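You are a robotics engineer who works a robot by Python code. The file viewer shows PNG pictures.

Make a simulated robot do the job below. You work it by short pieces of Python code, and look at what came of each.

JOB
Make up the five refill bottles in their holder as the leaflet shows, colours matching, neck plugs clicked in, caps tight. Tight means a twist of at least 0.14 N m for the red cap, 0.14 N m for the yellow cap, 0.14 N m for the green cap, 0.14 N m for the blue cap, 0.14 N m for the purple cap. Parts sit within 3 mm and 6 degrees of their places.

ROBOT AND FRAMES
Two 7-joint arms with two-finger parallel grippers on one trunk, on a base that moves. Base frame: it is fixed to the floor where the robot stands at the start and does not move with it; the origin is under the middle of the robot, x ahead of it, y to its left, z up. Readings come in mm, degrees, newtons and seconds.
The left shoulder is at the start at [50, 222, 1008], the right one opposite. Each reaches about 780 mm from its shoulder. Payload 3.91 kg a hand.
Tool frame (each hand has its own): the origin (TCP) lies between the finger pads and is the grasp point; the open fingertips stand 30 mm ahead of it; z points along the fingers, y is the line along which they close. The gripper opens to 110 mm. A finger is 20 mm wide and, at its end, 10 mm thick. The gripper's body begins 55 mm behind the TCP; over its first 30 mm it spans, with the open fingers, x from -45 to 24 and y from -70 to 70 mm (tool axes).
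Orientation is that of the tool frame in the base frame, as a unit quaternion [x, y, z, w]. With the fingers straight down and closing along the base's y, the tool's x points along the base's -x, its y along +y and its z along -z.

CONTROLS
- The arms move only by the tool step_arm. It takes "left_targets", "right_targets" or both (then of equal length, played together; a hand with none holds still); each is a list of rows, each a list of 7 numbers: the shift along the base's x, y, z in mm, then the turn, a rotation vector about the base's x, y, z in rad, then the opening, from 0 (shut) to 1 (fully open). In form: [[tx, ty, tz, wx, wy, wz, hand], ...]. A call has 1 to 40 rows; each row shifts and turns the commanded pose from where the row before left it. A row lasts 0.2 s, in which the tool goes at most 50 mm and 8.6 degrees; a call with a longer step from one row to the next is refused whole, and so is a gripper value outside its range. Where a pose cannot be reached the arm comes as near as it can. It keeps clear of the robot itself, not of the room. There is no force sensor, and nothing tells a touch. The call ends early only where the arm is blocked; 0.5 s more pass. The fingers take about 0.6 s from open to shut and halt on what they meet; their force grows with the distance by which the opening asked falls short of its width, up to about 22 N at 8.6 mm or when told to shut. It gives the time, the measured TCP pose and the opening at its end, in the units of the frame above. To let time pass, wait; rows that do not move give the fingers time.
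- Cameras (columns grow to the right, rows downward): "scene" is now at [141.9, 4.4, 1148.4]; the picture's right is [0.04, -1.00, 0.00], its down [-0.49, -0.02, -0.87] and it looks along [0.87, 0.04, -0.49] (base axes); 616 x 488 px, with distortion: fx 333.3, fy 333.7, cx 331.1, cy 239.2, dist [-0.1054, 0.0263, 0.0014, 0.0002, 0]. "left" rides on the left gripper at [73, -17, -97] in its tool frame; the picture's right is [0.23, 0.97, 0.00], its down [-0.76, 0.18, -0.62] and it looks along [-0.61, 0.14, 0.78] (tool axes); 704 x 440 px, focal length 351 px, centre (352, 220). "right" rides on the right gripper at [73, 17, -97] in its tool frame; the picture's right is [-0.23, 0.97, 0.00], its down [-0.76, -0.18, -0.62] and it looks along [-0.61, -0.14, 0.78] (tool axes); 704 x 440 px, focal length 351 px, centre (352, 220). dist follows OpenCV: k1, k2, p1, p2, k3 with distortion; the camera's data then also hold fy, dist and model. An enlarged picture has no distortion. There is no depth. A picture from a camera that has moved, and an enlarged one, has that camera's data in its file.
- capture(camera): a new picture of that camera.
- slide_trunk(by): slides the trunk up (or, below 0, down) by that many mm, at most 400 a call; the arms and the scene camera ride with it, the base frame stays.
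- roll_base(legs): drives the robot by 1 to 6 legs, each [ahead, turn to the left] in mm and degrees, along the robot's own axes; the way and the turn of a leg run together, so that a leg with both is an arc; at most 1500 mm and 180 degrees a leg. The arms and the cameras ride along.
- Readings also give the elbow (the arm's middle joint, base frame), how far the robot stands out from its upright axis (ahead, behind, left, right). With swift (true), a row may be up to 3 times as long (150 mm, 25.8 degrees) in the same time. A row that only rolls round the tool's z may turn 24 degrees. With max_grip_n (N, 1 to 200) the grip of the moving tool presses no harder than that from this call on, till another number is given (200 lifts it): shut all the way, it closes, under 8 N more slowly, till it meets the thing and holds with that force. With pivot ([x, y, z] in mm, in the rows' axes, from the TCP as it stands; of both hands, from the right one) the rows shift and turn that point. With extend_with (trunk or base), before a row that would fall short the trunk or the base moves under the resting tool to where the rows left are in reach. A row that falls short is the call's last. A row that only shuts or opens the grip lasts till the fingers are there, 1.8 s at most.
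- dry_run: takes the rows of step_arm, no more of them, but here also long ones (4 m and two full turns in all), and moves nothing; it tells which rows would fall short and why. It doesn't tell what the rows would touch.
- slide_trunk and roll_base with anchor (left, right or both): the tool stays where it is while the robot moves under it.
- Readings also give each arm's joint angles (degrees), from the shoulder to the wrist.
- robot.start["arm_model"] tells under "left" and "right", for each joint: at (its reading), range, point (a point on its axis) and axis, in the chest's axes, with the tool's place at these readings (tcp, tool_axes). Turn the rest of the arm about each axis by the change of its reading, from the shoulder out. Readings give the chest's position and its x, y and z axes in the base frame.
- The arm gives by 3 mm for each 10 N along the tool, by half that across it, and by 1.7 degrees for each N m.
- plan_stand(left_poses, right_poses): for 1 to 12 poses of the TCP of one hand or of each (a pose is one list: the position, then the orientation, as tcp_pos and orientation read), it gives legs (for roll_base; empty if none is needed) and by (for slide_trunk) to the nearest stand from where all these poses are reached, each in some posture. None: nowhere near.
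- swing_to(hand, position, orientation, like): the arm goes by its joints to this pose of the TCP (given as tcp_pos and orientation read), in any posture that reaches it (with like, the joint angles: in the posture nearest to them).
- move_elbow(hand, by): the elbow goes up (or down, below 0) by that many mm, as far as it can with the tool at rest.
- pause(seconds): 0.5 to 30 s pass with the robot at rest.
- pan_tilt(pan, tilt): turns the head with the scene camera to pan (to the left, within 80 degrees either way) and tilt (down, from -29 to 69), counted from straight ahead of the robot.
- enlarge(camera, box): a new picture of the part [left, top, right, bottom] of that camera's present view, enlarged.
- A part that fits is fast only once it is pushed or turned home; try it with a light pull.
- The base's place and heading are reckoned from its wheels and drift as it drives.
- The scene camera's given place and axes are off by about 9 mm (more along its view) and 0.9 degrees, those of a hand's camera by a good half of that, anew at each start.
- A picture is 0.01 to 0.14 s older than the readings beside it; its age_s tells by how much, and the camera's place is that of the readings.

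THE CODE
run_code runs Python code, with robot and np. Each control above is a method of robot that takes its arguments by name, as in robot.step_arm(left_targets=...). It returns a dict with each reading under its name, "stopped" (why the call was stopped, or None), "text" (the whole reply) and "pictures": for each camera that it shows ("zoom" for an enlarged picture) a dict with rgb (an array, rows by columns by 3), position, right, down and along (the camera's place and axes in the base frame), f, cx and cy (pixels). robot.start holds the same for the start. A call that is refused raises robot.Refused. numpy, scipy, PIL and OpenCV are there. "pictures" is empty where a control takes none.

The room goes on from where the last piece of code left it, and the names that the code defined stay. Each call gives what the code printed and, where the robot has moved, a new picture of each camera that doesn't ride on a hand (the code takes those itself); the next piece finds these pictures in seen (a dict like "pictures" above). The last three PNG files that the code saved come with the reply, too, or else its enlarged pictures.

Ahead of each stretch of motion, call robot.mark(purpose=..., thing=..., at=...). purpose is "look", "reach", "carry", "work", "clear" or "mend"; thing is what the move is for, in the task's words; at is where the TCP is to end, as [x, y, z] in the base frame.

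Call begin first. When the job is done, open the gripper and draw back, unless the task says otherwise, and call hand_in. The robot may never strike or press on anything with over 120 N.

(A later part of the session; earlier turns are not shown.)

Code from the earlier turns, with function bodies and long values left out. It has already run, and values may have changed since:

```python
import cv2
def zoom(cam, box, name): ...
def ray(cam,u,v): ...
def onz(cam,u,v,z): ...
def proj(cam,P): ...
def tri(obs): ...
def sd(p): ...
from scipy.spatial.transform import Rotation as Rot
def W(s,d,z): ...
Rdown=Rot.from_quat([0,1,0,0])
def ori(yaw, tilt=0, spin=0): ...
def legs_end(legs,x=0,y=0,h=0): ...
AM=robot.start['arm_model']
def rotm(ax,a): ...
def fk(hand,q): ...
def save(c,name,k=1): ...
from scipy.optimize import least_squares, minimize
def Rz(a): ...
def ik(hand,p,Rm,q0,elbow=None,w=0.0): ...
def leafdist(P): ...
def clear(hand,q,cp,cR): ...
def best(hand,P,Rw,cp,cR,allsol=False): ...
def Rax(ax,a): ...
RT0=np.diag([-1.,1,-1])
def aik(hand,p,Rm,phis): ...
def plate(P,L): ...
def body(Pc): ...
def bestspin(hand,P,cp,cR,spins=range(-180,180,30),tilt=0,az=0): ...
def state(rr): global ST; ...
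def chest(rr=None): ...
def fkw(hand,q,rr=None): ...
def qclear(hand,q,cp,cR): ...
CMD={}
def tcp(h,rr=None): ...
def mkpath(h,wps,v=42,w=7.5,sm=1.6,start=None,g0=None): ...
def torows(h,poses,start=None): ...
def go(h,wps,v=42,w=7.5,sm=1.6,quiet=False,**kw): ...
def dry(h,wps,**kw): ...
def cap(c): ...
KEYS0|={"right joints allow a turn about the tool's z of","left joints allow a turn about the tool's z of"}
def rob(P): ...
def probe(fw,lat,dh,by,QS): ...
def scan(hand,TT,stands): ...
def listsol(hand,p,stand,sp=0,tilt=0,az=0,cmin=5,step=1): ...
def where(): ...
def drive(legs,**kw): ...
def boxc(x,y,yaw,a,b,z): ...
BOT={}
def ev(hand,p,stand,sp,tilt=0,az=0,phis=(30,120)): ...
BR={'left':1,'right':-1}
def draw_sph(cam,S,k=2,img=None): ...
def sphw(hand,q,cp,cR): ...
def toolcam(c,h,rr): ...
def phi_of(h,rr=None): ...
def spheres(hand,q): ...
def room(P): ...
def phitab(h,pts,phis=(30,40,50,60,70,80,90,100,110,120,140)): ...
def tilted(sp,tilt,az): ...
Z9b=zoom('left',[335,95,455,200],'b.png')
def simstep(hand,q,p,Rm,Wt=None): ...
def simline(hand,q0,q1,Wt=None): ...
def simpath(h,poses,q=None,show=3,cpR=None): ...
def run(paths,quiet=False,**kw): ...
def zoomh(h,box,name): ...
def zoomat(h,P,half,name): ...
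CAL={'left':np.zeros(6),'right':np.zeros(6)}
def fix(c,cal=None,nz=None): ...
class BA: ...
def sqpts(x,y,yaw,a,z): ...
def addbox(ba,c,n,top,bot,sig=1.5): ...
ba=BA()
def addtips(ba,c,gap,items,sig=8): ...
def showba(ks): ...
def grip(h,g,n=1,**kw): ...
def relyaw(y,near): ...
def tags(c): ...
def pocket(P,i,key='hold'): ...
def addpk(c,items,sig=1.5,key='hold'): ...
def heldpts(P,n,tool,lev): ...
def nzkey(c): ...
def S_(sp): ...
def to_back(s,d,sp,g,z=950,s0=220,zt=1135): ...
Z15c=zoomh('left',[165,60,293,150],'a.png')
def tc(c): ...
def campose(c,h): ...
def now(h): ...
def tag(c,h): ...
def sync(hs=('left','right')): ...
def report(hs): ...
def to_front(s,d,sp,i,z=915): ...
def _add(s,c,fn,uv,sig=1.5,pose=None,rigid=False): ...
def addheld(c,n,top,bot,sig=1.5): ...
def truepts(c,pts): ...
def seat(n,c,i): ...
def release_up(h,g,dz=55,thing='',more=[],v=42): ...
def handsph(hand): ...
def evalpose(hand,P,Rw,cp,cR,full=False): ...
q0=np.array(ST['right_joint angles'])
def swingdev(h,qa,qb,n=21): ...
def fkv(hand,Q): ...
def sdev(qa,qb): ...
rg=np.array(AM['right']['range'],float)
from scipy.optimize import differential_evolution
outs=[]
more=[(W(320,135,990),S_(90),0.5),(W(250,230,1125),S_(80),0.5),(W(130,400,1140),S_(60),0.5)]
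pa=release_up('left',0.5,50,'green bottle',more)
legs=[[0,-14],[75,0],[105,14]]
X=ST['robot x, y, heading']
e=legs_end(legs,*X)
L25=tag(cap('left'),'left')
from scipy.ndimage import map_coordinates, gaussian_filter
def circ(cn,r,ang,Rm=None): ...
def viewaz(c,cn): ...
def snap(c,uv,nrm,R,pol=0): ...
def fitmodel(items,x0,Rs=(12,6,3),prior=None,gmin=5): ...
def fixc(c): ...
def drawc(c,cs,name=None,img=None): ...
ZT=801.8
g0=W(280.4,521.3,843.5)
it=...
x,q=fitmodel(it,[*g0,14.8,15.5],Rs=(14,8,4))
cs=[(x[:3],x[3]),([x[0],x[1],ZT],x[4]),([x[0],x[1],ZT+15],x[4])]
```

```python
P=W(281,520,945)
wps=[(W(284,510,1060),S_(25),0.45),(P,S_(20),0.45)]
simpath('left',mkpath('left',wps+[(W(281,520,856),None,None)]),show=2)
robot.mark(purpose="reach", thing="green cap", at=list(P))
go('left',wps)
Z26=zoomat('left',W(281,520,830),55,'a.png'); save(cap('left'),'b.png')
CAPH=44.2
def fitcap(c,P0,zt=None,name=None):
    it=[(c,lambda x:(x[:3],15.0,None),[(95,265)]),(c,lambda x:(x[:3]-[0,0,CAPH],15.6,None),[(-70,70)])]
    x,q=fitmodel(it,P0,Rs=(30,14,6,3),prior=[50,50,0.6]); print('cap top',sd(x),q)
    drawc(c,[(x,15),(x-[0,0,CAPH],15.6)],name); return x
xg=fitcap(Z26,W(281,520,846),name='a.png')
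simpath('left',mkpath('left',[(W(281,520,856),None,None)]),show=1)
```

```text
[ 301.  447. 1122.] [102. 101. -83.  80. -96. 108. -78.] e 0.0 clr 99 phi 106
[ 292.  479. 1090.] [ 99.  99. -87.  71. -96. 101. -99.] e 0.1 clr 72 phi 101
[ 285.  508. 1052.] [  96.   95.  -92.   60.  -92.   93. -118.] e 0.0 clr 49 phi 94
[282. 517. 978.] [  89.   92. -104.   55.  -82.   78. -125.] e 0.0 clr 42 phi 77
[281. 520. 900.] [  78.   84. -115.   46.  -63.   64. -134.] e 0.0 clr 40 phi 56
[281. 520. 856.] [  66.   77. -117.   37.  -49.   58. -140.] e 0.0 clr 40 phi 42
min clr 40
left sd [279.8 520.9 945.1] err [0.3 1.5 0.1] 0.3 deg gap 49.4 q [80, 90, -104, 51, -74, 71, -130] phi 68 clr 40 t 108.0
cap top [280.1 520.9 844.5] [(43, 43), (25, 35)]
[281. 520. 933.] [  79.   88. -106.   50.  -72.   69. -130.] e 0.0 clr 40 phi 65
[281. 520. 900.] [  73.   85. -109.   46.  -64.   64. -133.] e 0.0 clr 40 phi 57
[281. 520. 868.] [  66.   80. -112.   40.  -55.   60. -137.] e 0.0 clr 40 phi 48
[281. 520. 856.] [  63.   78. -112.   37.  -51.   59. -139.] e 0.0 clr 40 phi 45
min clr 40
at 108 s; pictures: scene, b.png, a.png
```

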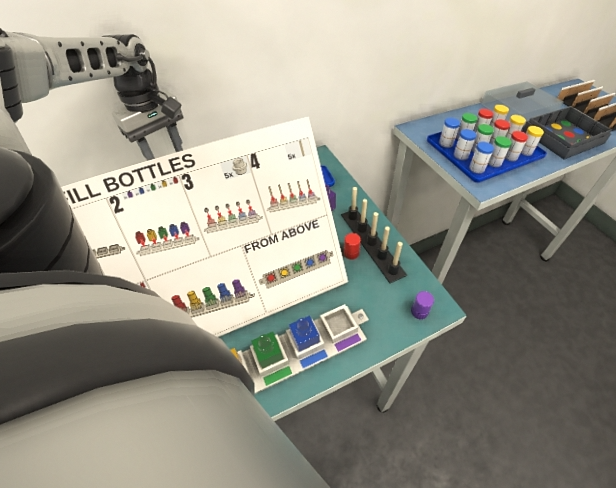

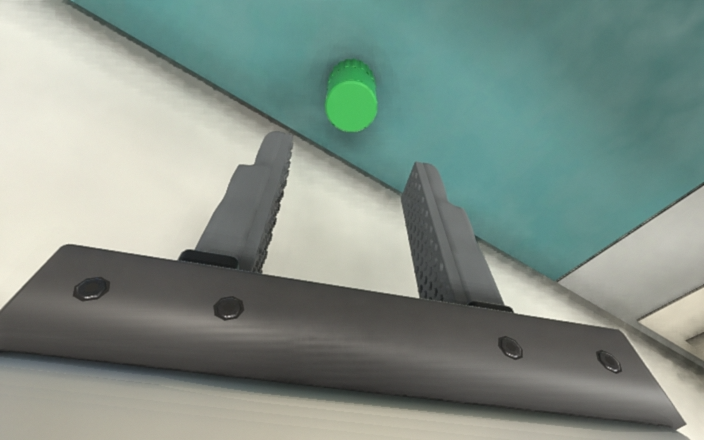

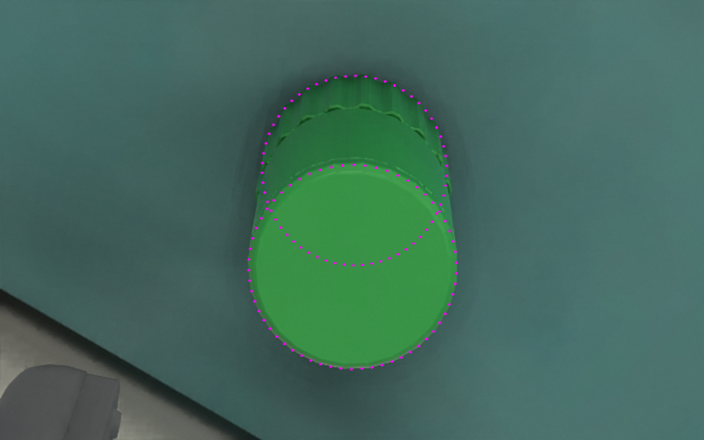

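```python
def rel(h,c,target): return CMD[h][0]+(np.array(target)-c['tool'][0])
P=rel('left',Z26,xg+[0,0,8])
robot.mark(purpose="reach", thing="green cap", at=list(P))
go('left',[(P,None,0.43)],v=30); grip('left',0)
assert 27<ST['left_finger_gap']<33
cp,cR=chest(); Pk=cp+cR@np.array([330,320,-65.]); print(sd(Pk))
wps=[(P+[0,0,70],None,None,30),(W(290,500,1110),S_(15),None),(W(330,380,1165),S_(0),None),(Pk,S_(-20),None)]
simpath('left',mkpath('left',wps),show=4)
robot.mark(purpose="carry", thing="green cap", at=list(Pk))
go('left',wps)
Z27=zoomh('left',[260,90,460,270],'a.png')
```

```text
left sd [278.8 520.8 853. ] err [-0.2  2.7  0.6] 0.1 deg gap 47.5 q [69, 77, -123, 37, -46, 57, -141] phi 39 clr 39 t 109.4
left sd [278.8 521.1 852.9] err [0.  2.8 0.5] 0.1 deg gap 29.2 q [69, 77, -122, 37, -46, 57, -141] phi 39 clr 39 t 110.0
[ 466.2  166.7 1159.8]
[283. 516. 956.] [  95.   91. -114.   54.  -79.   75. -128.] e 0.0 clr 44 phi 73
[ 294.  487. 1111.] [ 110.   96.  -91.   67. -100.  107. -126.] e 0.0 clr 76 phi 107
[ 351.  348. 1164.] [  90.  100.  -65.  101.  -85.  114. -109.] e 0.0 clr 77 phi 107
[ 440.  208. 1161.] [ 91.  84. -64. 119. -76. 113. -86.] e 0.0 clr 104 phi 105
[ 466.  167. 1160.] [ 91.  76. -65. 121. -75. 112. -80.] e 0.0 clr 114 phi 104
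min clr 40
left sd [ 466.6  166.5 1160.5] err [-0.1 -0.5  0.7] 0.2 deg gap 29.2 q [95, 76, -68, 121, -74, 112, -80] phi 103 clr 117 t 114.0
at 114 s; pictures: scene, a.png
```

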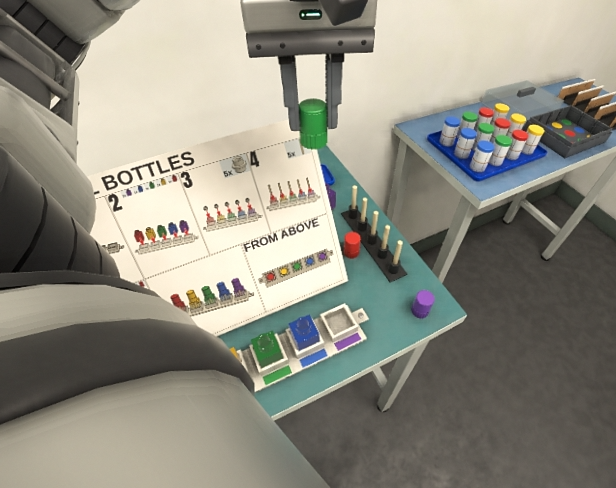

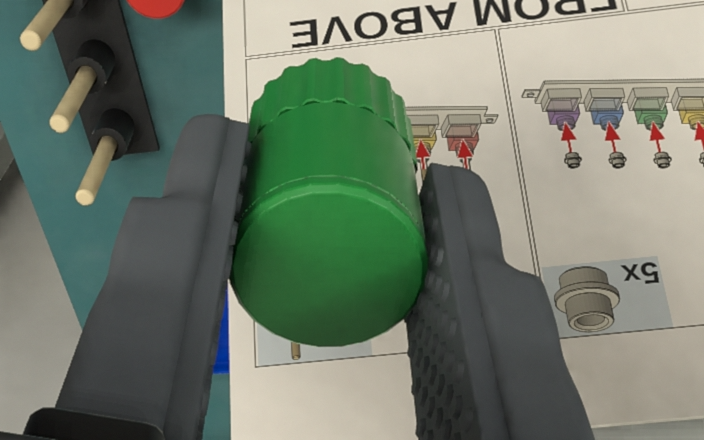

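```python
Za_=zoom('scene',[195,145,325,235],'a.png')
Zb_=zoomh('left',[390,130,530,235],'b.png')
Z27s=zoomh('left',[225,20,385,180],'c.png')
q0=np.array(ST['right_joint angles']); print(q0)
o=aik('right',np.array([350,-330,-70.]),ori(0,0,60).as_matrix(),[100]); tg=[q for q in o['q'] if q[5]<0 and q[0]>15][0]; print(tg)
def cost(x):
    qm=np.r_[x,(q0[6]+tg[6])/2]; c=0
    for a,b in ((q0,qm),(qm,tg)):
        dev,sink,L,bc,_=sdev(a,b); c+=L+2*np.abs(b-a).max()+20*max(0,dev-165)+20*max(0,sink-30)+20*max(0,30-bc)
    return c
bd=[(a+8,b-8) for a,b in rg[:6]]; bd[1]=(14,130)
o=differential_evolution(cost,bd,seed=1,maxiter=80,popsize=15,tol=1e-3,polish=False)
qm=np.r_[o.x,(q0[6]+tg[6])/2]; print(np.round(qm),fkv('right',qm)[0],fkv('right',qm)[1][0][:,2],np.round(sdev(q0,qm)[:4]),np.round(sdev(qm,tg)[:4]))
```

```text
[131.7 -14.3 125.5 120.8  60.3  54.2   1.7]
[ 102.5   75.3  -79.5  116.9  103.6 -108.5  -15.9]
[  -5.   58.   18.   97.  -68. -106.   -7.] [[ 248.1 -654.1    0.1]] [-0.5 -0.7  0.5] [165.  12. 829. 114.] [165.   5. 519. 241.]
at 114 s; pictures: a.png, b.png, c.png
```

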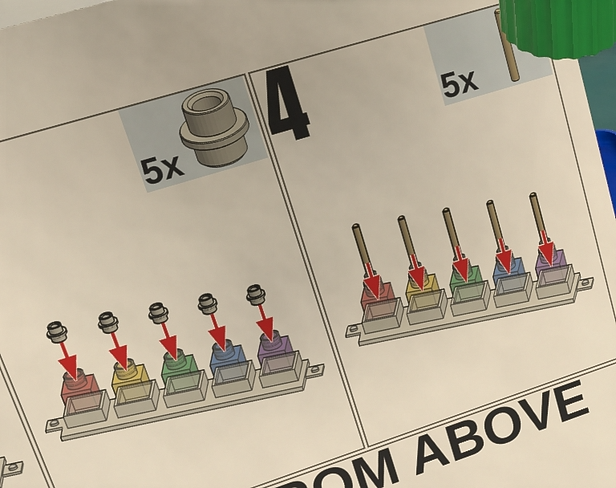

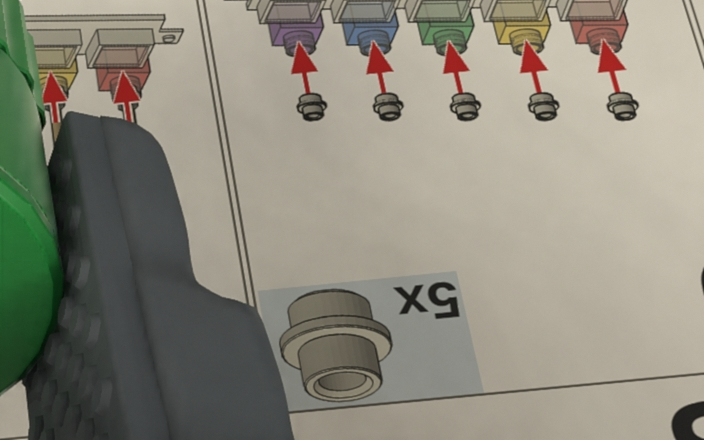

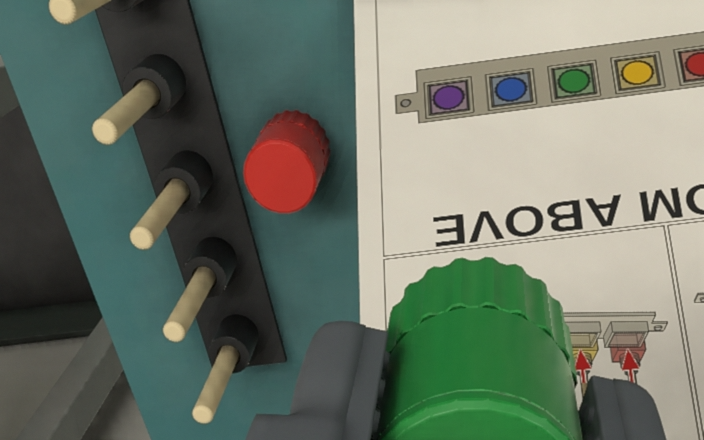

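```python
bestc=None
for P_,ph in (([350,-330,-70.],100),([330,-380,-75.],102),([320,-400,-75.],100),([380,-360,-70.],104)):
    o=aik('right',np.array(P_),ori(0,0,60).as_matrix(),[ph])
    if o is None: continue
    tgs=[q for q in o['q'] if q[5]<0 and q[0]>15 and q[1]<92]
    if not tgs: continue
    tg=tgs[0]
    bd=[(a+8,b-8) for a,b in rg[:6]]; bd[1]=(8,130); bd[4]=(40,156)
    o=differential_evolution(cost,bd,seed=2,maxiter=60,popsize=14,tol=1e-3,polish=False)
    qm=np.r_[o.x,(q0[6]+tg[6])/2]; print(round(o.fun),np.round(tg),np.round(qm),fkv('right',qm)[0],fkv('right',qm)[1][0][:,2],np.round(sdev(q0,qm)[:4]),np.round(sdev(qm,tg)[:4]))
    if bestc is None or o.fun<bestc[0]: bestc=(o.fun,qm,tg)
```

```text
1803 [ 103.   75.  -80.  117.  104. -109.  -16.] [  -7.   51.   58.   41.  156. -101.   -7.] [[ 260.9 -660.5 -102.6]] [0.7 0.4 0.6] [156.  30. 718. 114.] [111.   0. 498. 241.]
1765 [ 101.   84.  -79.  117.  102. -110.  -26.] [ -15.   76.   50.   14.  156. -100.  -12.] [[ 247.6 -747.2  -54.8]] [0.9 0.3 0.2] [118.  30. 745. 114.] [103.   0. 455. 263.]
1879 [ 158.   87. -137.  116.  103. -108.  -30.] [-19.  86.  43.  10. 156. -99. -14.] [[ 263.5 -753.3  -19.8]] [1.  0.3 0. ] [124.  30. 793. 114.] [ 90.   0. 420. 273.]
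1720 [  92.   73.  -69.  108.   98. -112.  -24.] [ -6.  55.  59.  33. 156. -99. -11.] [[ 257.  -692.4  -98.1]] [0.8 0.3 0.6] [138.  29. 697. 114.] [ 91.   0. 461. 283.]
at 114 s; pictures: none, as the robot has not moved
```

```python
def swing(h,q):
    p,Rm,_=fkw(h,q)
    rr=state(robot.swing_to(hand=h,position=list(map(float,p)),orientation=list(map(float,Rot.from_matrix(Rm).as_quat())),like=list(map(float,q))))
    print(rr['stopped'],{k:rr[k] for k in rr if k not in KEYS0}); CMD[h]=(p,Rot.from_matrix(Rm)); report([h])
_,qm,tg=bestc
robot.mark(purpose="reach", thing="purple bottle", at=list(fkw('right',tg)[0]))
try:
    swing('right',qm); swing('right',tg)
except robot.Refused as e: print('refused',e)
where()
```

```text
refused it found no way there; nothing moved
robot s,d 254 -240 rel heading -71.3 chest [ 255.2 -241.  1224.2]
at 114 s; pictures: scene
```

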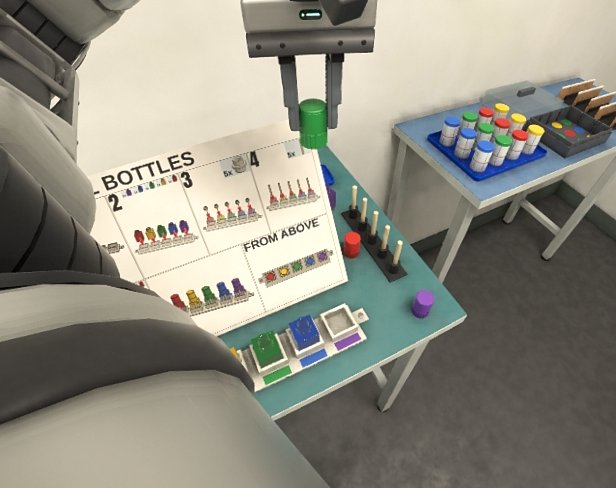

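```python
o=aik('right',np.array([390,-330,-70.]),ori(0,0,-90).as_matrix(),[102]); tg=[q for q in o['q'] if q[5]>0 and q[0]>15][0]; print(tg)
bd=[(a+8,b-8) for a,b in rg[:6]]; bd[1]=(10,130); bd[5]=(0,106)
o=differential_evolution(cost,bd,seed=2,maxiter=60,popsize=14,tol=1e-3,polish=False)
qm=np.r_[o.x,(q0[6]+tg[6])/2]; print(round(o.fun),np.round(qm),fkv('right',qm)[0],fkv('right',qm)[1][0][:,2],np.round(sdev(q0,qm)[:4]),np.round(sdev(qm,tg)[:4]))
robot.mark(purpose="reach", thing="purple bottle", at=list(fkw('right',tg)[0]))
try:
    swing('right',tg)
except robot.Refused as e:
    print('direct refused',e)
    try:
        swing('right',qm); swing('right',tg)
    except robot.Refused as e: print('refused',e)
where()
```

```text
[ 95.6  68.8 -73.3 108.1 -80.8 110.1 -48.8]
1482 [ 22.  15.  36.  58.  14. 106. -24.] [[ 337.6 -504.4 -126.8]] [-0.3 -0.1  0.9] [161.   9. 472. 114.] [163.   0. 571. 136.]
direct refused it found no way there; nothing moved
refused it found no way there; nothing moved
robot s,d 254 -240 rel heading -71.3 chest [ 255.2 -241.  1224.2]
at 114 s; pictures: scene
```

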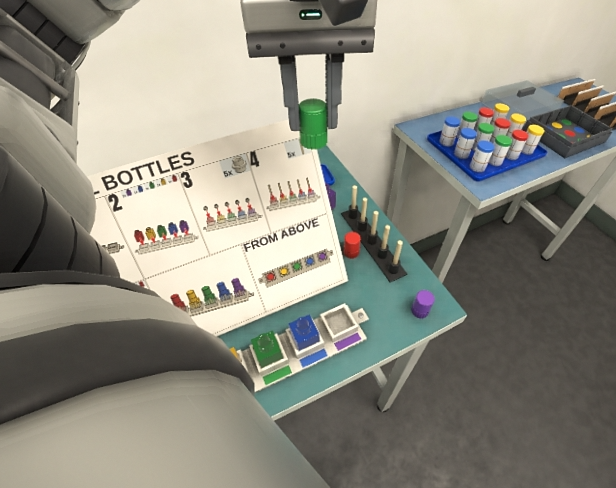

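```python
def tdev(qa,qb):
    t=np.linspace(0,1,17)[:,None]; Ps=fkv('right',qa+(qb-qa)*t)[0]; return np.linalg.norm(Ps-(Ps[0]+(Ps[-1]-Ps[0])*t),axis=1).max()
print(tdev(q0,qm),tdev(qm,tg))
for t in (0.8,0.65,0.5,0.35):
    q=q0+(qm-q0)*t; print(t,np.round(q),np.round(sdev(q0,q)[:4]),round(tdev(q0,q)))
    try:
        swing('right',q); break
    except robot.Refused as e: print('refused',e)
```

```text
188.4411823654358 250.96353268628422
0.8 [ 44.   9.  54.  70.  23.  96. -18.] [ 99.   8. 354. 114.] 121
refused it found no way there; nothing moved
0.65 [ 60.   5.  67.  80.  30.  88. -15.] [ 68.   9. 296. 114.] 78
None {}
right sd [ 654.3 -721.5 1170.9] err [ 1.5  2.  -0.3] 0.3 deg gap 77.2 q [87, 1, 100, 80, -5, 82, 12] phi -84 clr 388 t 116.2
at 116 s; pictures: scene
```

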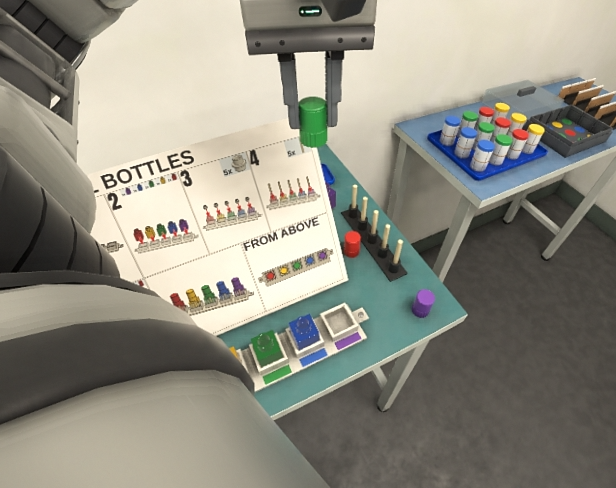

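```python
qc=np.array(ST['right_joint angles']); p_,R_,_,_=fk('right',qc); print(p_,R_[:,2])
o=aik('right',p_,R_,np.arange(-280,-60,15))
for q,ph,el in sorted(zip(o['q'].tolist(),o['phi'],o['el']),key=lambda x:-x[1]):
    if q[5]>0: print(ph,np.round(q),np.round(el),round(body(el)-60))
```

```text
[ 226.3 -584.   -51.6] [-1.  -0.3  0.1]
-70.0 [ 96.   4. 110.  80. -17.  84.  22.] [ 345. -261.   24.] 196
-85.0 [87.  1. 99. 80. -5. 82. 12.] [ 346. -249.  -20.] 191
-100.0 [77.  1. 88. 80.  8. 82.  2.] [ 340. -246.  -65.] 185
-115.0 [68.  2. 76. 80. 20. 84. -8.] [ 327. -253. -107.] 176
-130.0 [ 59.   5.  65.  80.  32.  89. -16.] [ 307. -267. -145.] 168
-145.0 [ 51.  10.  55.  80.  44.  95. -24.] [ 282. -290. -175.] 164
-160.0 [ 43.  16.  45.  80.  54. 102. -31.] [ 254. -318. -196.] 168
-175.0 [ 37.  23.  35.  80.  64. 111. -36.] [ 224. -351. -205.] 182
at 116 s; pictures: none, as the robot has not moved
```

```python
cp,cR=chest()
qa=np.array([43,16,45,80,54,102,-31.]); pa_,Ra_,_,_=fkw('right',qa)
def RB(p): return cp+cR@np.array(p,float)
def RO(tilt,spin,az=0): return Rot.from_matrix(cR)*Rot.from_euler('z',az,degrees=True)*Rot.from_euler('y',-tilt,degrees=True)*Rot.from_euler('z',spin,degrees=True)*Rdown
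for qq in ([40,25,10,85,30,40,-30],[40,30,-20,90,0,20,-30],[50,45,-45,100,-70,60,-50],[50,45,-45,100,-110,100,-50]):
    p,Rm,_,_=fk('right',qq); print(qq,p,Rm[:,2],Rm[:,0])
def jpath(h,qs,step=9):
    out=[]
    for a,b in zip(qs[:-1],qs[1:]):
        a=np.array(a,float); b=np.array(b,float); Q=a+(b-a)*np.linspace(0,1,7)[1:,None]
        for q in Q: p,Rm,_=fkw(h,q); out.append((p,Rot.from_matrix(Rm),0.5))
    return out
wp=jpath('right',[qa,[38,25,10,85,10,55,-35],[55,50,-45,100,-85,85,-50],tg])
pa=mkpath('right',wp,start=(pa_,Rot.from_matrix(Ra_)))
print(len(pa)); simpath('right',pa,q=qa,show=2)
```

```text
Traceback (most recent call last):
  File "code78", line 3, in <module>
    qa=np.array([43,16,45,80,54,102,-31.]); pa_,Ra_,_,_=fkw('right',qa)
                                            ^^^^^^^^^^^
ValueError: not enough values to unpack (expected 4, got 3)
at 116 s; pictures: none, as the robot has not moved
```

```python
qa=np.array([43,16,45,80,54,102,-31.]); pa_,Ra_,_=fkw('right',qa)
def jpath(h,qs):
    out=[]
    for a,b in zip(qs[:-1],qs[1:]):
        a=np.array(a,float); b=np.array(b,float); Q=a+(b-a)*np.linspace(0,1,7)[1:,None]
        for q in Q: p,Rm,_=fkw(h,q); out.append((p,Rot.from_matrix(Rm),0.5))
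    return out
for qs in ([qa,[38,25,10,85,10,55,-35],[55,50,-45,100,-85,85,-50],tg],[qa,[40,35,-25,90,-30,60,-40],tg]):
    wp=jpath('right',qs)
    pa=mkpath('right',wp,start=(pa_,Rot.from_matrix(Ra_)))
    print(len(pa)); simpath('right',pa,q=qa,show=3)
```

```text
38
[ 679. -710. 1230.] [ 41.  19.  37.  81.  48.  95. -33.] e 0.0 clr 264 phi -168
[ 719. -663. 1303.] [ 39.  23.  27.  82.  40.  85. -36.] e 0.0 clr 263 phi -179
[ 763. -589. 1353.] [ 38.  27.  16.  83.  32.  73. -39.] e 0.0 clr 266 phi 170
[ 809. -498. 1370.] [ 37.  30.   6.  85.  24.  61. -42.] e 0.0 clr 271 phi 160
[ 797. -408. 1372.] [ 40.  35.  -4.  86.  12.  60. -46.] e 0.0 clr 287 phi 151
[ 768. -329. 1353.] [ 44.  40. -14.  88.  -2.  63. -49.] e 0.0 clr 309 phi 142
[ 745. -267. 1307.] [ 49.  44. -25.  91. -16.  65. -51.] e 0.1 clr 332 phi 133
[ 732. -230. 1242.] [ 54.  48. -35.  93. -32.  67. -52.] e 0.1 clr 353 phi 125
[ 730. -221. 1168.] [ 58.  51. -44.  95. -48.  70. -52.] e 0.0 clr 371 phi 118
[ 738. -240. 1096.] [ 62.  53. -53.  98. -66.  74. -51.] e 0.0 clr 365 phi 111
[ 749. -289. 1065.] [ 68.  56. -59. 101. -80.  84. -50.] e 0.0 clr 332 phi 107
[ 741. -389. 1128.] [ 81.  63. -60. 106. -83. 106. -49.] e 0.0 clr 393 phi 107
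[ 730. -431. 1152.] [ 85.  67. -60. 108. -84. 114. -48.] e 0.0 clr 417 phi 107
min clr 263
36
[ 673. -693. 1235.] [ 42.  18.  36.  81.  45.  99. -33.] e 0.0 clr 266 phi -168
[ 697. -626. 1310.] [ 41.  22.  25.  83.  33.  92. -35.] e 0.0 clr 269 phi -179
[ 720. -532. 1356.] [ 41.  26.  13.  84.  20.  86. -37.] e 0.0 clr 274 phi 170
[ 739. -424. 1362.] [ 41.  29.   1.  86.   7.  78. -39.] e 0.1 clr 279 phi 159
[ 751. -317. 1324.] [ 41.  33. -11.  88.  -7.  71. -41.] e 0.1 clr 284 phi 148
[ 754. -228. 1246.] [ 41.  36. -23.  89. -22.  62. -42.] e 0.0 clr 288 phi 137
[ 730. -199. 1211.] [ 47.  40. -32.  92. -34.  65. -42.] e 0.0 clr 314 phi 130
[ 705. -206. 1194.] [ 55.  44. -38.  95. -44.  74. -42.] e 0.0 clr 348 phi 125
[ 698. -235. 1170.] [ 63.  49. -43.  98. -54.  84. -43.] e 0.0 clr 381 phi 120
[ 707. -288. 1150.] [ 70.  54. -47. 101. -65.  96. -44.] e 0.0 clr 410 phi 116
[ 722. -364. 1145.] [ 76.  60. -51. 105. -76. 108. -45.] e 0.0 clr 410 phi 113
[ 730. -431. 1152.] [ 85.  67. -60. 108. -84. 114. -48.] e 0.0 clr 417 phi 107
min clr 265
at 116 s; pictures: none, as the robot has not moved
```

```python
robot.mark(purpose="reach", thing="purple bottle", at=list(fkw('right',tg)[0]))
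state(robot.move_elbow(hand='right',by=-175)); print({k:ST[k] for k in ST if k not in KEYS0}); sync(['right']); report(['right'])
qa=np.array(ST['right_joint angles'])
if phi_of('right')<-135 or phi_of('right')>150:
    wp=jpath('right',[qa,[40,35,-25,90,-30,60,-40],tg]); pa=mkpath('right',wp)
    simpath('right',pa,show=12); print(robot.dry_run(right_targets=torows('right',pa)[:40])['text'])
    run({'right':pa})
where()
```

```text
{}
right sd [ 655.3 -723.3 1169.5] err [0. 0. 0.] 0.0 deg gap 77.2 q [46, 13, 49, 80, 50, 99, -28] phi -153 clr 277 t 117.9
[ 741. -424. 1374.] [ 42.  26.   5.  86.   2.  77. -35.] e 0.1 clr 280 phi 164
[ 705. -207. 1197.] [ 53.  42. -33.  94. -47.  76. -40.] e 0.0 clr 339 phi 129
[ 731. -432. 1155.] [ 85.  67. -60. 108. -84. 114. -48.] e 0.0 clr 420 phi 107
min clr 275
every row is in reach
right sd [ 730.6 -429.7 1156.7] err [2.  1.1 1.4] 0.1 deg gap 55.3 q [91, 68, -68, 108, -82, 112, -49] phi 104 clr 420 t 125.6
robot s,d 254 -240 rel heading -71.3 chest [ 255.9 -241.4 1224.6]
at 126 s; pictures: scene
```

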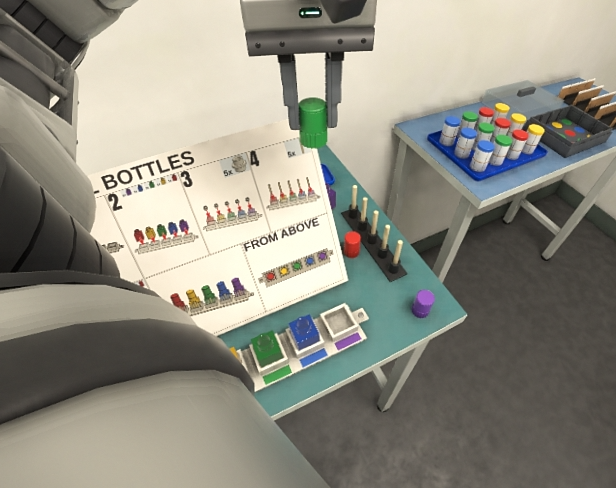

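```python
robot.mark(purpose="reach", thing="purple bottle (drive to the right stand)", at=list(W(560,260,1156)))
drive([[0,-18.7],[196,0],[0,118]])
state(robot.pan_tilt(pan=-18,tilt=55))
R28=tag(cap('right'),'right'); save(R28,'a.png',2); S28=tags(cap('scene')); report(['left','right'])
```

```text
stopped None {}
robot s,d 451 -242 rel heading 26.1 chest [ 451.  -243.  1223.9]
left sd [  20.   -86.2 1161.4] err [-0.1 -0.  -0. ] 0.0 deg gap 29.2 q [95, 76, -69, 121, -74, 112, -80] phi 103 clr 362 t 134.8
right sd [ 578.6  253.5 1155.2] err [ 0.   0.1 -0. ] 0.0 deg gap 55.3 q [91, 68, -67, 108, -82, 112, -49] phi 104 clr 89 t 134.8
at 135 s; pictures: scene, a.png
```

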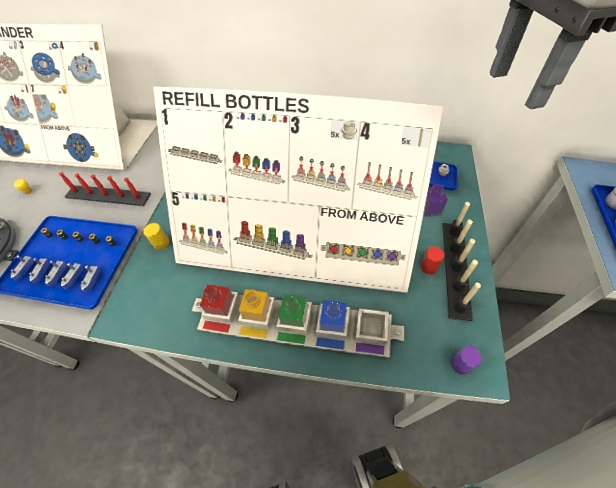

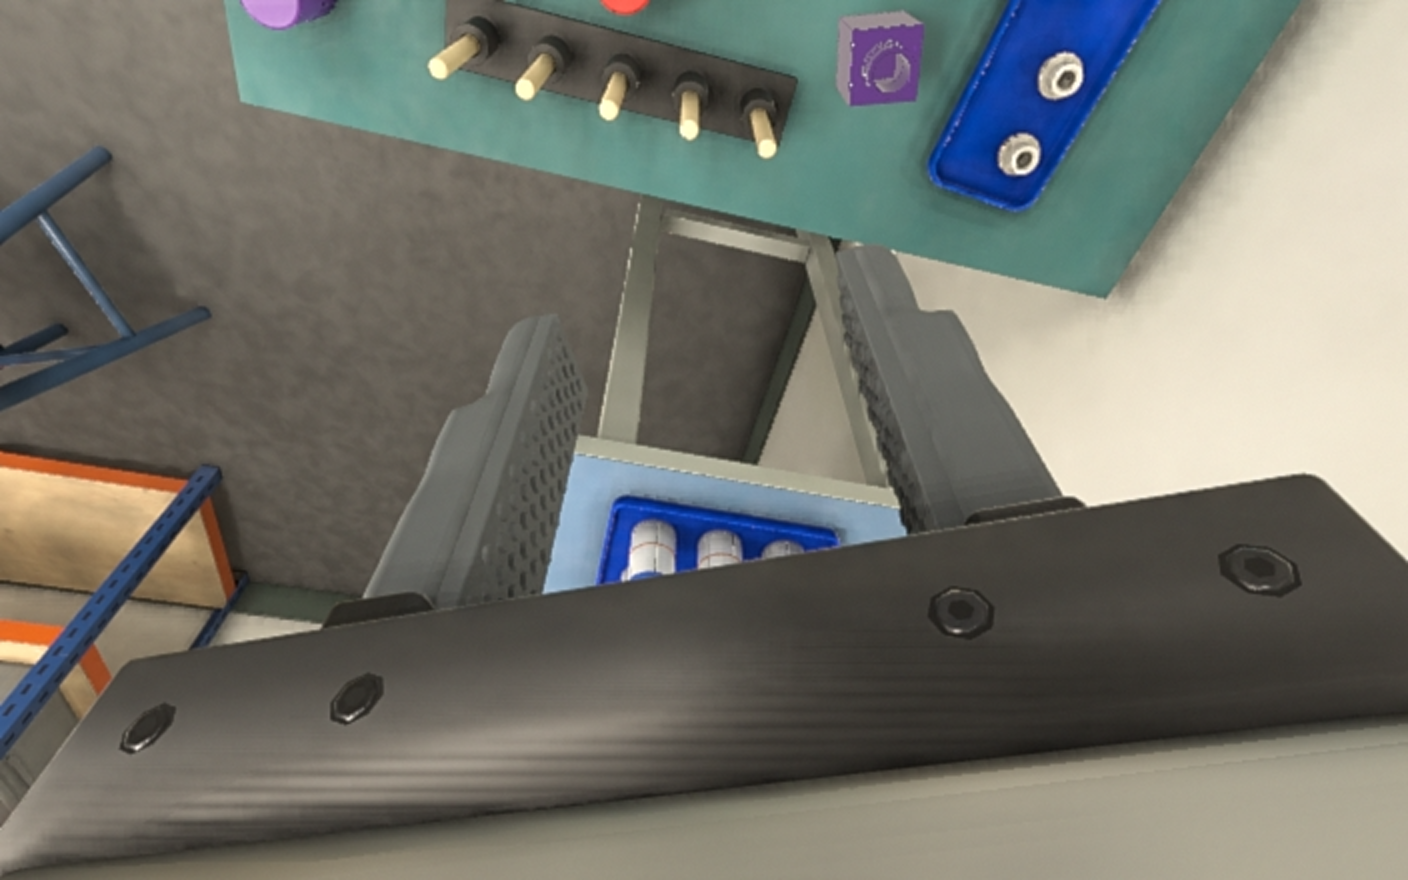

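```python
Z28=zoomh('right',[380,0,500,75],'a.png')
Zr1=zoomh('right',[215,145,335,220],'b.png'); Zr2=zoomh('right',[385,105,505,180],'c.png')
p,R=Zr1['tool']; g=ST['right_finger_gap']/2
for Z_,sg,nm in ((Zr1,-1,'b.png'),(Zr2,1,'c.png')):
    im=Z_['rgb'].copy()
    pts=[p+R.apply([x,sg*y,z]) for x,y,z in [(10,g,0),(10,g,30),(-10,g,30),(-10,g,0),(-10,g,30),(-10,g+10,30),(10,g+10,30),(10,g,30),(10,g+10,30),(10,g+10,0)]]
    cv2.polylines(im,[np.int32(proj(Z_,pts))],False,(255,0,255),1); save(im,nm)
for n,p in dict(scL=(198,302),scR=(398,331),lfL=(176,263),lfR=(408,291)).items(): print(n,sd(onz(fix(S28),*p,804)))
print('TR',sd(onz(fix(S28),442.5,106,1063)),'TL',sd(onz(fix(S28),153,87,1063)))
```

```text
scL [162.8  83.6 804. ]
scR [500.5  78.4 804. ]
lfL [ 93.3 152.4 804. ]
lfR [515.8 151.6 804. ]
TR [ 517.4  300.4 1063. ] TL [  92.2  306.3 1063. ]
at 135 s; pictures: a.png, b.png, c.png
```

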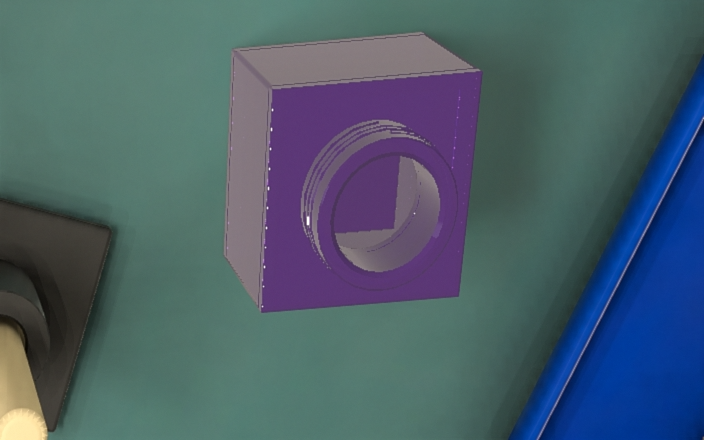

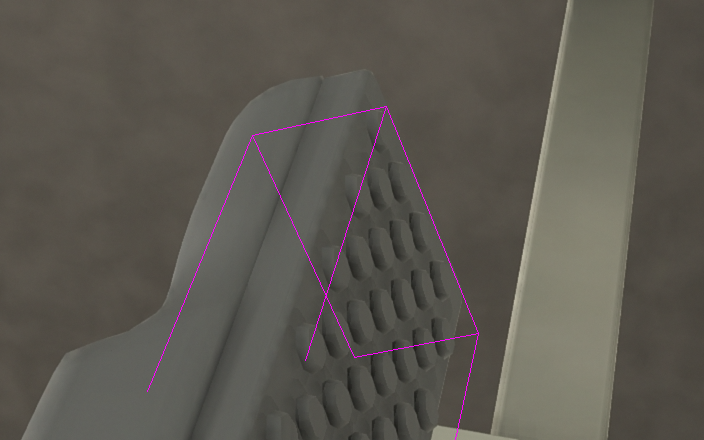

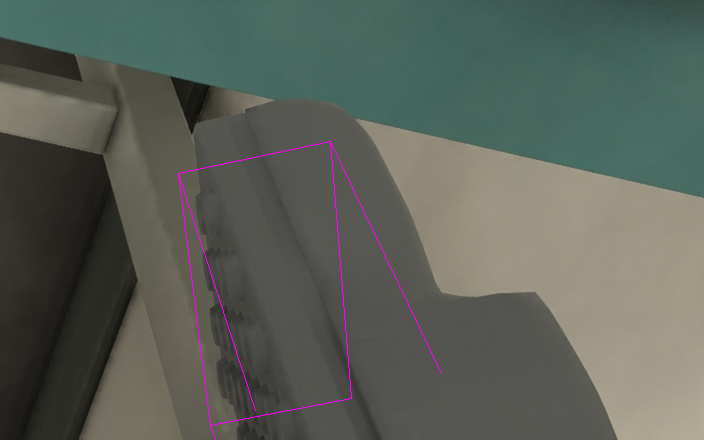

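```python
SCR={'left':[(91.5,289),(229,307.5),(511,347.5),(609.5,361.5)],'right':[(73.5,363),(178,349),(480.5,306),(629.5,285)]}
ZS={}; rows=[]
for h in SCR:
    ims=[]
    for i,(u,v) in enumerate(SCR[h]):
        x0=int(np.clip(u-64,0,704-128)); z=tag(robot.enlarge(camera=h,box=[x0,int(v-40),x0+128,int(v+40)])['pictures']['zoom'],h); ZS[h,i]=z
        c0=cap(h); o,d=ray(c0,u,v); uv=proj(z,o+d*100)[0]; z['uv0']=uv
        im=cv2.getRectSubPix(z['rgb'],(240,240),tuple(map(float,uv))); im=np.clip(im*1.8,0,255).astype(np.uint8).copy()
        cv2.drawMarker(im,(120,120),(255,0,255),cv2.MARKER_CROSS,14,1); ims.append(im)
    rows.append(np.hstack(ims))
save(np.vstack(rows),'a.png')
```

```text
at 135 s; pictures: a.png
```

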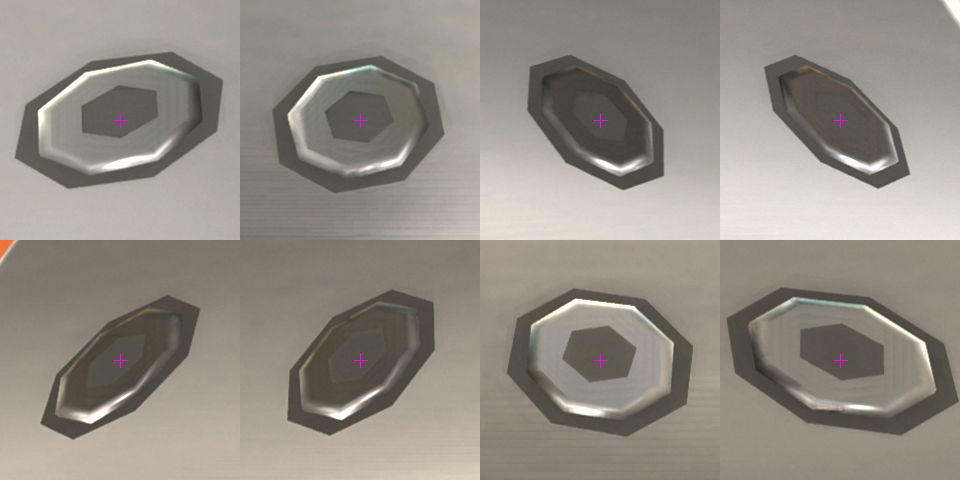

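```python
offs={'left':[(0,-8),(-2,-4),(1,-3),(-2,-5)],'right':[(-6,0),(-3,-2),(-1,-7),(1,-8)]}
ba.par('scr',[14,-62,48,26],[15,15,15,15])
def scrpt(P,i,tool):
    x,z,y1,y2=P['scr']; return (tool[0]+tool[1].apply([x,[-y1,-y2,y2,y1][i],z]))[None]
for h in SCR:
    for i in range(4):
        z=ZS[h,i]; ba.add(z,lambda P,i=i,t=z['tool']:scrpt(P,i,t),[z['uv0']+offs[h][i]],1.5,rigid=True)
def addtips2(c,gap,items,sig=5):
    p,R=c['tool']; ba.add(c,lambda P:np.array([p+R.apply([x,sg*gap/2,30]) for x,sg,_ in items]),[uv for _,_,uv in items],sig,rigid=True)
addtips2(Zr1,55.0,[(10,-1,(372,69)),(-10,-1,(463,297))]); addtips2(Zr2,55.0,[(10,1,(194,123))])
pp=W(562,348,0); ba.par('purple',[pp[0],pp[1],21.8+20]); BOT['purple']=None
addbox(ba,Z28,'purple',[(271,87),(482,69),(458,296),(260,312)],[(232,49),(424,33),(224,258)])
print(ba.solve()[-12:]); showba(['calleft','calright','scr','zt','purple'])
for k in CAL: CAL[k]=ba.P['cal'+k].copy()
BR['right']=1
v=ba.P['purple']; s,d,_=np.round(sd([v[0],v[1],0])); y=round(relyaw(v[2],-90))
phitab('right',[(s,d,862,y+k) for k in (90,0,-90,-180)]+[(s,d,1000,y+k) for k in (90,0,-90,-180)]+[(457,79,915,-90),(457,79,868,-90),(457,79,868,0),(457,79,868,-180)])
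```

```text
[0.2, 0.3, 1.0, 0.7, 0.6, 1.3, 0.5, 0.1, 0.8, 1.8, 0.4, 0.6]
calleft [-0.44, 0.74, -1.27, 0.08, 0.22, -0.0] +- [0.49, 0.25, 0.66, 0.05, 0.1, 0.07] 
calright [-4.22, -0.84, 1.38, -0.13, 0.1, 0.06] +- [0.54, 0.25, 0.72, 0.06, 0.21, 0.08] 
scr [22.58, -62.44, 46.06, 25.3] +- [0.63, 0.64, 0.53, 0.3] 
zt [801.91] +- [1.1] 
purple [978.76, -481.78, 39.26] +- [1.39, 1.29, 0.26] (array([561.2, 348.2]), 'yaw 17.5')
                           [30, 40, 50, 60, 70, 80, 90, 100, 110, 120, 140]
(np.float64(561.0), np.float64(348.0), 862, 17)   -   -  19  19  19  19  19  19  19  19  18 [  32.   33.  -18.   76. -142.  100. -164.]
(np.float64(561.0), np.float64(348.0), 862, -73)   -   -  20  20  20  20  20  20  20  20  18 [  32.   33.  -18.   76. -142.  100.  -74.]
(np.float64(561.0), np.float64(348.0), 862, -163)   -   -  20  20  20  20  20  20  20  20  18 [  32.   33.  -18.   76. -142.  100.   16.]
(np.float64(561.0), np.float64(348.0), 862, -253)   -   -  20  20  20  20  20  20  20  20  18 [  32.   33.  -18.   76. -142.  100.  106.]
(np.float64(561.0), np.float64(348.0), 1000, 17)   -   -   -   9   9   9   9   9   9   9   - [  53.   50.  -39.   86. -115.  107. -150.]
(np.float64(561.0), np.float64(348.0), 1000, -73)   -   -   -  28  28  28  28  28  28  28   - [  53.   50.  -39.   86. -115.  107.  -60.]
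(np.float64(561.0), np.float64(348.0), 1000, -163)   -   -   -  -5  -5  -5  -5  -5  -5  -5   - [  53.   50.  -39.   86. -115.  107.   30.]
(np.float64(561.0), np.float64(348.0), 1000, -253)   -   -   -  11  11  11  11  11  10  10   - [  53.   50.  -39.   86. -115.  107.  120.]
(457, 79, 915, -90)          -   -  89  89  89  89  89  89  89  89   - [  36.   43.  -61.  132. -126.  105.   10.]
(457, 79, 868, -90)          -   -  65  65  65  65  65  65  65  65  65 [  13.   32.  -43.  126. -145.  110.   -8.]
(457, 79, 868, 0)            -   -  65  65  65  65  65  65  65  65  65 [  13.   32.  -43.  126. -145.  110.  -98.]
(457, 79, 868, -180)         -   -  48  48  48  48  48  48  48  48  48 [  13.   32.  -43.  126. -145.  110.   82.]
at 135 s; pictures: none, as the robot has not moved
```

```python
sp=relyaw(v[2],-80)
wps=[(W(578,378,1135),S_(sp),0.5),(W(572,375,950),None,0.5),(W(562,352,915),None,0.5,25)]
pa=mkpath('right',wps); simpath('right',mkpath('right',wps+[(W(561,348,862),None,None,25)]),show=2); print(dry('right',wps))
robot.mark(purpose="reach", thing="purple bottle", at=list(wps[-1][0]))
run({'right':pa})
Z29=zoomat('right',W(561,348,835),65,'a.png'); R29=tag(cap('right'),'right'); save(R29,'b.png')
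```

```text
[ 578.  302. 1147.] [ 90.  64. -69.  96. -88. 111. -54.] e 0.0 clr 71 phi 105
[ 578.  371. 1123.] [ 90.  56. -72.  77. -95. 107. -62.] e 0.0 clr 79 phi 105
[ 575.  377. 1046.] [ 81.  57. -74.  78. -97.  97. -62.] e 0.0 clr 71 phi 100
[572. 374. 965.] [ 73.  56. -77.  77. -99.  87. -62.] e 0.1 clr 34 phi 95
[563. 355. 915.] [  67.   56.  -79.   79. -101.   80.  -58.] e 0.0 clr 21 phi 92
[561. 349. 870.] [  63.   54.  -80.   77. -103.   75.  -58.] e 0.0 clr 20 phi 90
[561. 348. 862.] [  62.   53.  -80.   76. -103.   74.  -58.] e 0.1 clr 20 phi 90
min clr 16
every row is in reach
right sd [562.1 351.3 916.9] err [-0.6 -0.4  1.9] 0.2 deg gap 55.3 q [68, 56, -80, 81, -101, 80, -57] phi 91 clr 20 t 137.3
at 137 s; pictures: scene, a.png, b.png
```

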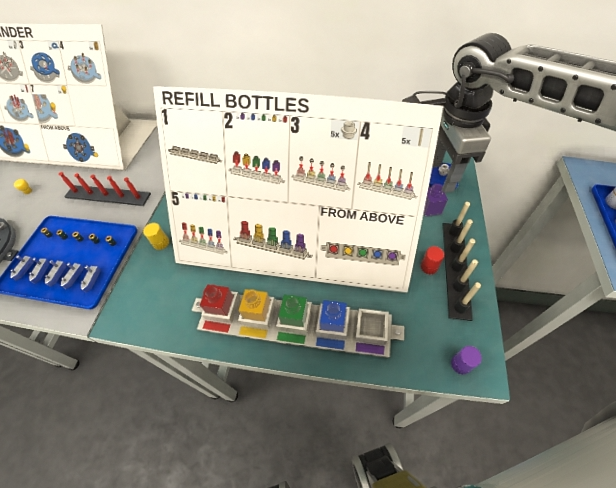

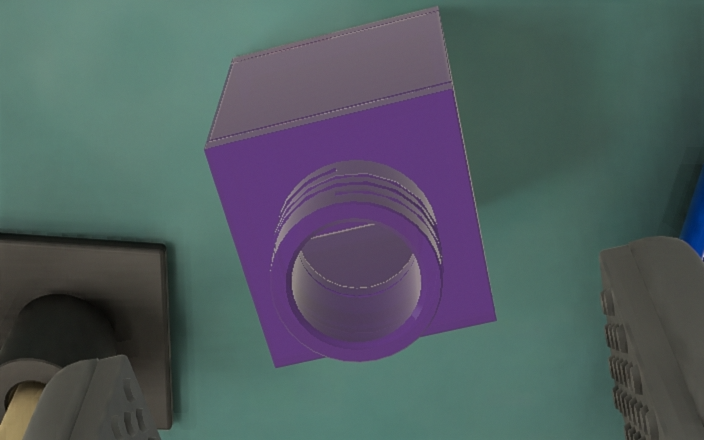

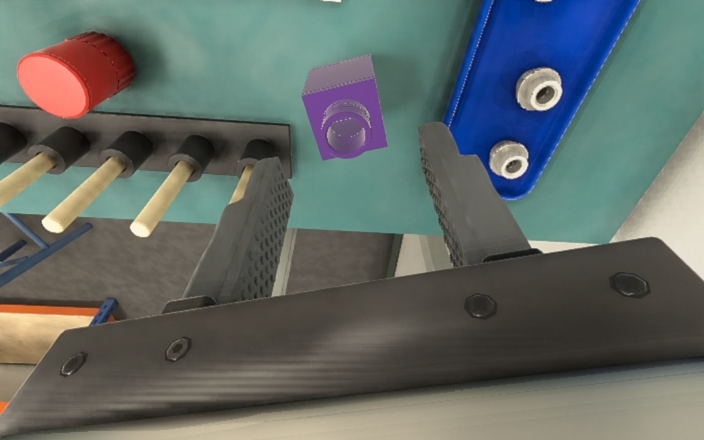

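```python
Z29p=zoomh('right',[450,55,640,185],'c.png'); Z29r=zoomh('right',[0,20,190,140],'c.png'); Z29s=zoomh('right',[0,95,300,250],'c.png')
addbox(ba,Z29,'purple',[(205,150),(452,88),(496,321),(276,367)],[(232,59),(438,8)])
print(ba.solve()[-2:]); showba(['calright','purple'])
for k in CAL: CAL[k]=ba.P['cal'+k].copy()
v=ba.P['purple']; sp=relyaw(v[2],-80)
act=truepts(Z29,Z29['tool'][0][None])[0]; P=CMD['right'][0]+np.array([v[0],v[1],862.])-act; print(sd(P))
robot.mark(purpose="reach", thing="purple bottle", at=list(P))
go('right',[(P,S_(sp),0.48)],v=25); grip('right',0)
assert 33<ST['right_finger_gap']<38
wps=[(P+[0,0,45],None,None,25),(W(576,378,960),None,None,32),(W(578,378,1130),None,None),(W(545,310,1160),S_(-80),None),(W(495,215,1130),S_(-90),None),(W(458,130,990),None,None),(W(455,77,915),None,None,30)]
simpath('right',mkpath('right',wps),show=0)
robot.mark(purpose="carry", thing="purple bottle", at=list(wps[-1][0]))
go('right',wps)
Z30b=zoomh('right',[244,0,424,145],'a.png'); Z30c=zoomh('right',[279,110,419,235],'b.png')
```

```text
[0.5, 0.4]
calright [-3.98, -0.84, 1.53, -0.13, -0.02, 0.06] +- [0.48, 0.24, 0.69, 0.06, 0.16, 0.08] 
purple [979.83, -482.6, 39.22] +- [0.8, 0.82, 0.19] (array([562.4, 348.9]), 'yaw 17.4')
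[562.6 349.8 859.3]
right sd [561.7 349.3 858.9] err [-0.8  0.7 -0.4] 0.2 deg gap 53.0 q [63, 53, -82, 76, -103, 73, -58] phi 88 clr 20 t 138.6
right sd [561.8 349.5 858.5] err [-0.6  0.6 -0.8] 0.2 deg gap 35.3 q [63, 53, -82, 76, -103, 73, -58] phi 88 clr 20 t 139.1
min clr 15
right sd [454.   75.8 914.5] err [-1.5  0.4 -0.5] 0.1 deg gap 35.3 q [71, 47, -98, 132, -115, 83, 24] phi 92 clr 93 t 143.9
at 144 s; pictures: scene, c.png, a.png, b.png
```

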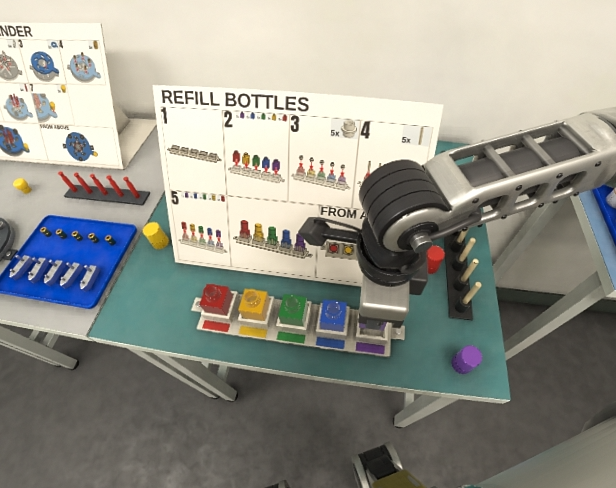

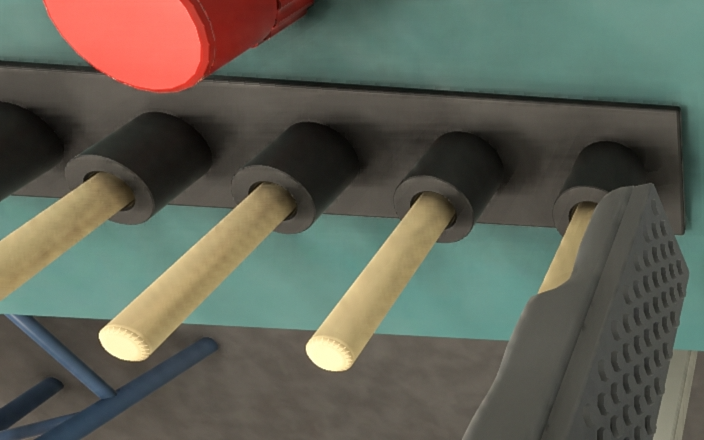

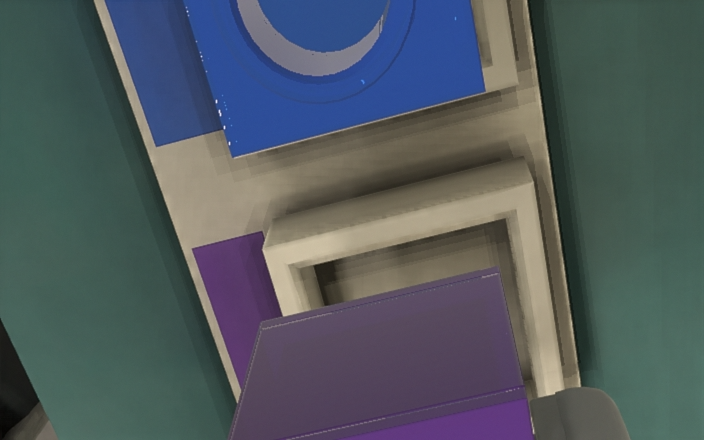

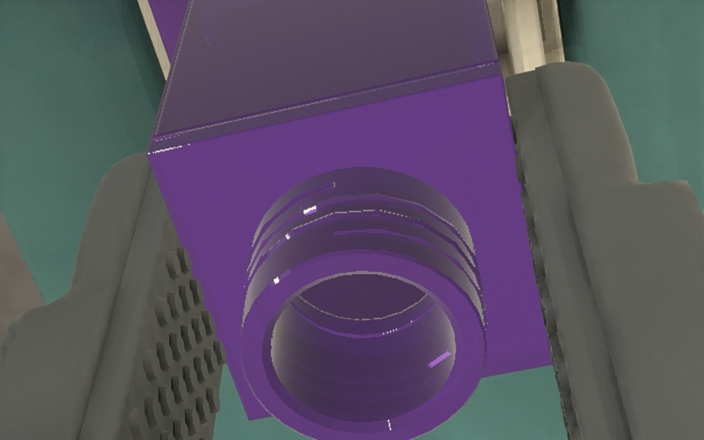

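```python
ba.par('holdB',ba.P['hold'].copy(),[15,15,2])
addpk(Z30b,[(4,'t','FL',(262,251)),(4,'t','BL',(535,182)),(4,'b','FL',(274,219)),(4,'b','BL',(525,157)),(3,'t','BR',(518,85))],key='holdB')
addheld(Z30b,'hpur',[],[(261,322),(498,267)]); addheld(Z30c,'hpur',[(149,153),(502,73),(549,366),(249,420)],[])
print(ba.solve()[-3:]); showba(['calright','zt','zr','zf','holdB','hpur',nzkey(Z30b)])
def seat(n,c,i,key='hold'):
    bb=truepts(c,heldpts(ba.P,n,c['tool'],0)); pk=pocket(ba.P,i,key); e=bb[0]-bb[1]
    dy=(pk[2]-np.degrees(np.arctan2(e[1],e[0]))+45)%90-45
    dv=np.array([pk[0],pk[1],ba.P['zf'][0]+1.0])-bb.mean(0); print('shift',dv,'yaw %.1f'%dy); return dv,dy
dv,dy=seat('hpur',Z30b,4,'holdB')
assert np.linalg.norm(dv[:2])<8 and abs(dy)<3
P1=CMD['right'][0]+dv; R1=Rot.from_euler('z',dy,degrees=True)*CMD['right'][1]
robot.mark(purpose="carry", thing="purple bottle", at=list(P1))
go('right',[(P1+[0,0,28],R1,None,25),(P1,None,None,12)])
Z31=zoomh('right',[234,50,454,230],'a.png')
for k in CAL: CAL[k]=ba.P['cal'+k].copy()
save(Z29p,'b.png')
```

```text
[0.8, 0.5, 1.1]
calright [-4.01, -0.87, 1.6, -0.13, -0.02, 0.06] +- [0.47, 0.24, 0.67, 0.06, 0.16, 0.08] 
zt [801.3] +- [1.03] 
zr [821.93] +- [1.0] 
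zf [805.79] +- [1.18] 
holdB [598.6, -257.64, 21.89] +- [1.45, 1.28, 0.32] 
hpur [-0.88, 0.04, 15.29, 0.02, 0.15, 0.16] +- [0.45, 0.19, 0.77, 0.21, 0.31, 0.21] 
nz[674.5, -409.3, 1011.8] [-0.0, 0.0, -0.03, -0.01, 0.01, 0.0] +- [0.8, 0.8, 0.66, 0.08, 0.08, 0.08] 
shift [  4.5  -3.1 -48.4] yaw 0.3
right sd [459.7  78.5 866.5] err [-1.4 -0.7 -0.1] 0.5 deg gap 35.3 q [65, 47, -101, 127, -122, 78, 21] phi 92 clr 65 t 145.2
at 145 s; pictures: scene, a.png, b.png
```

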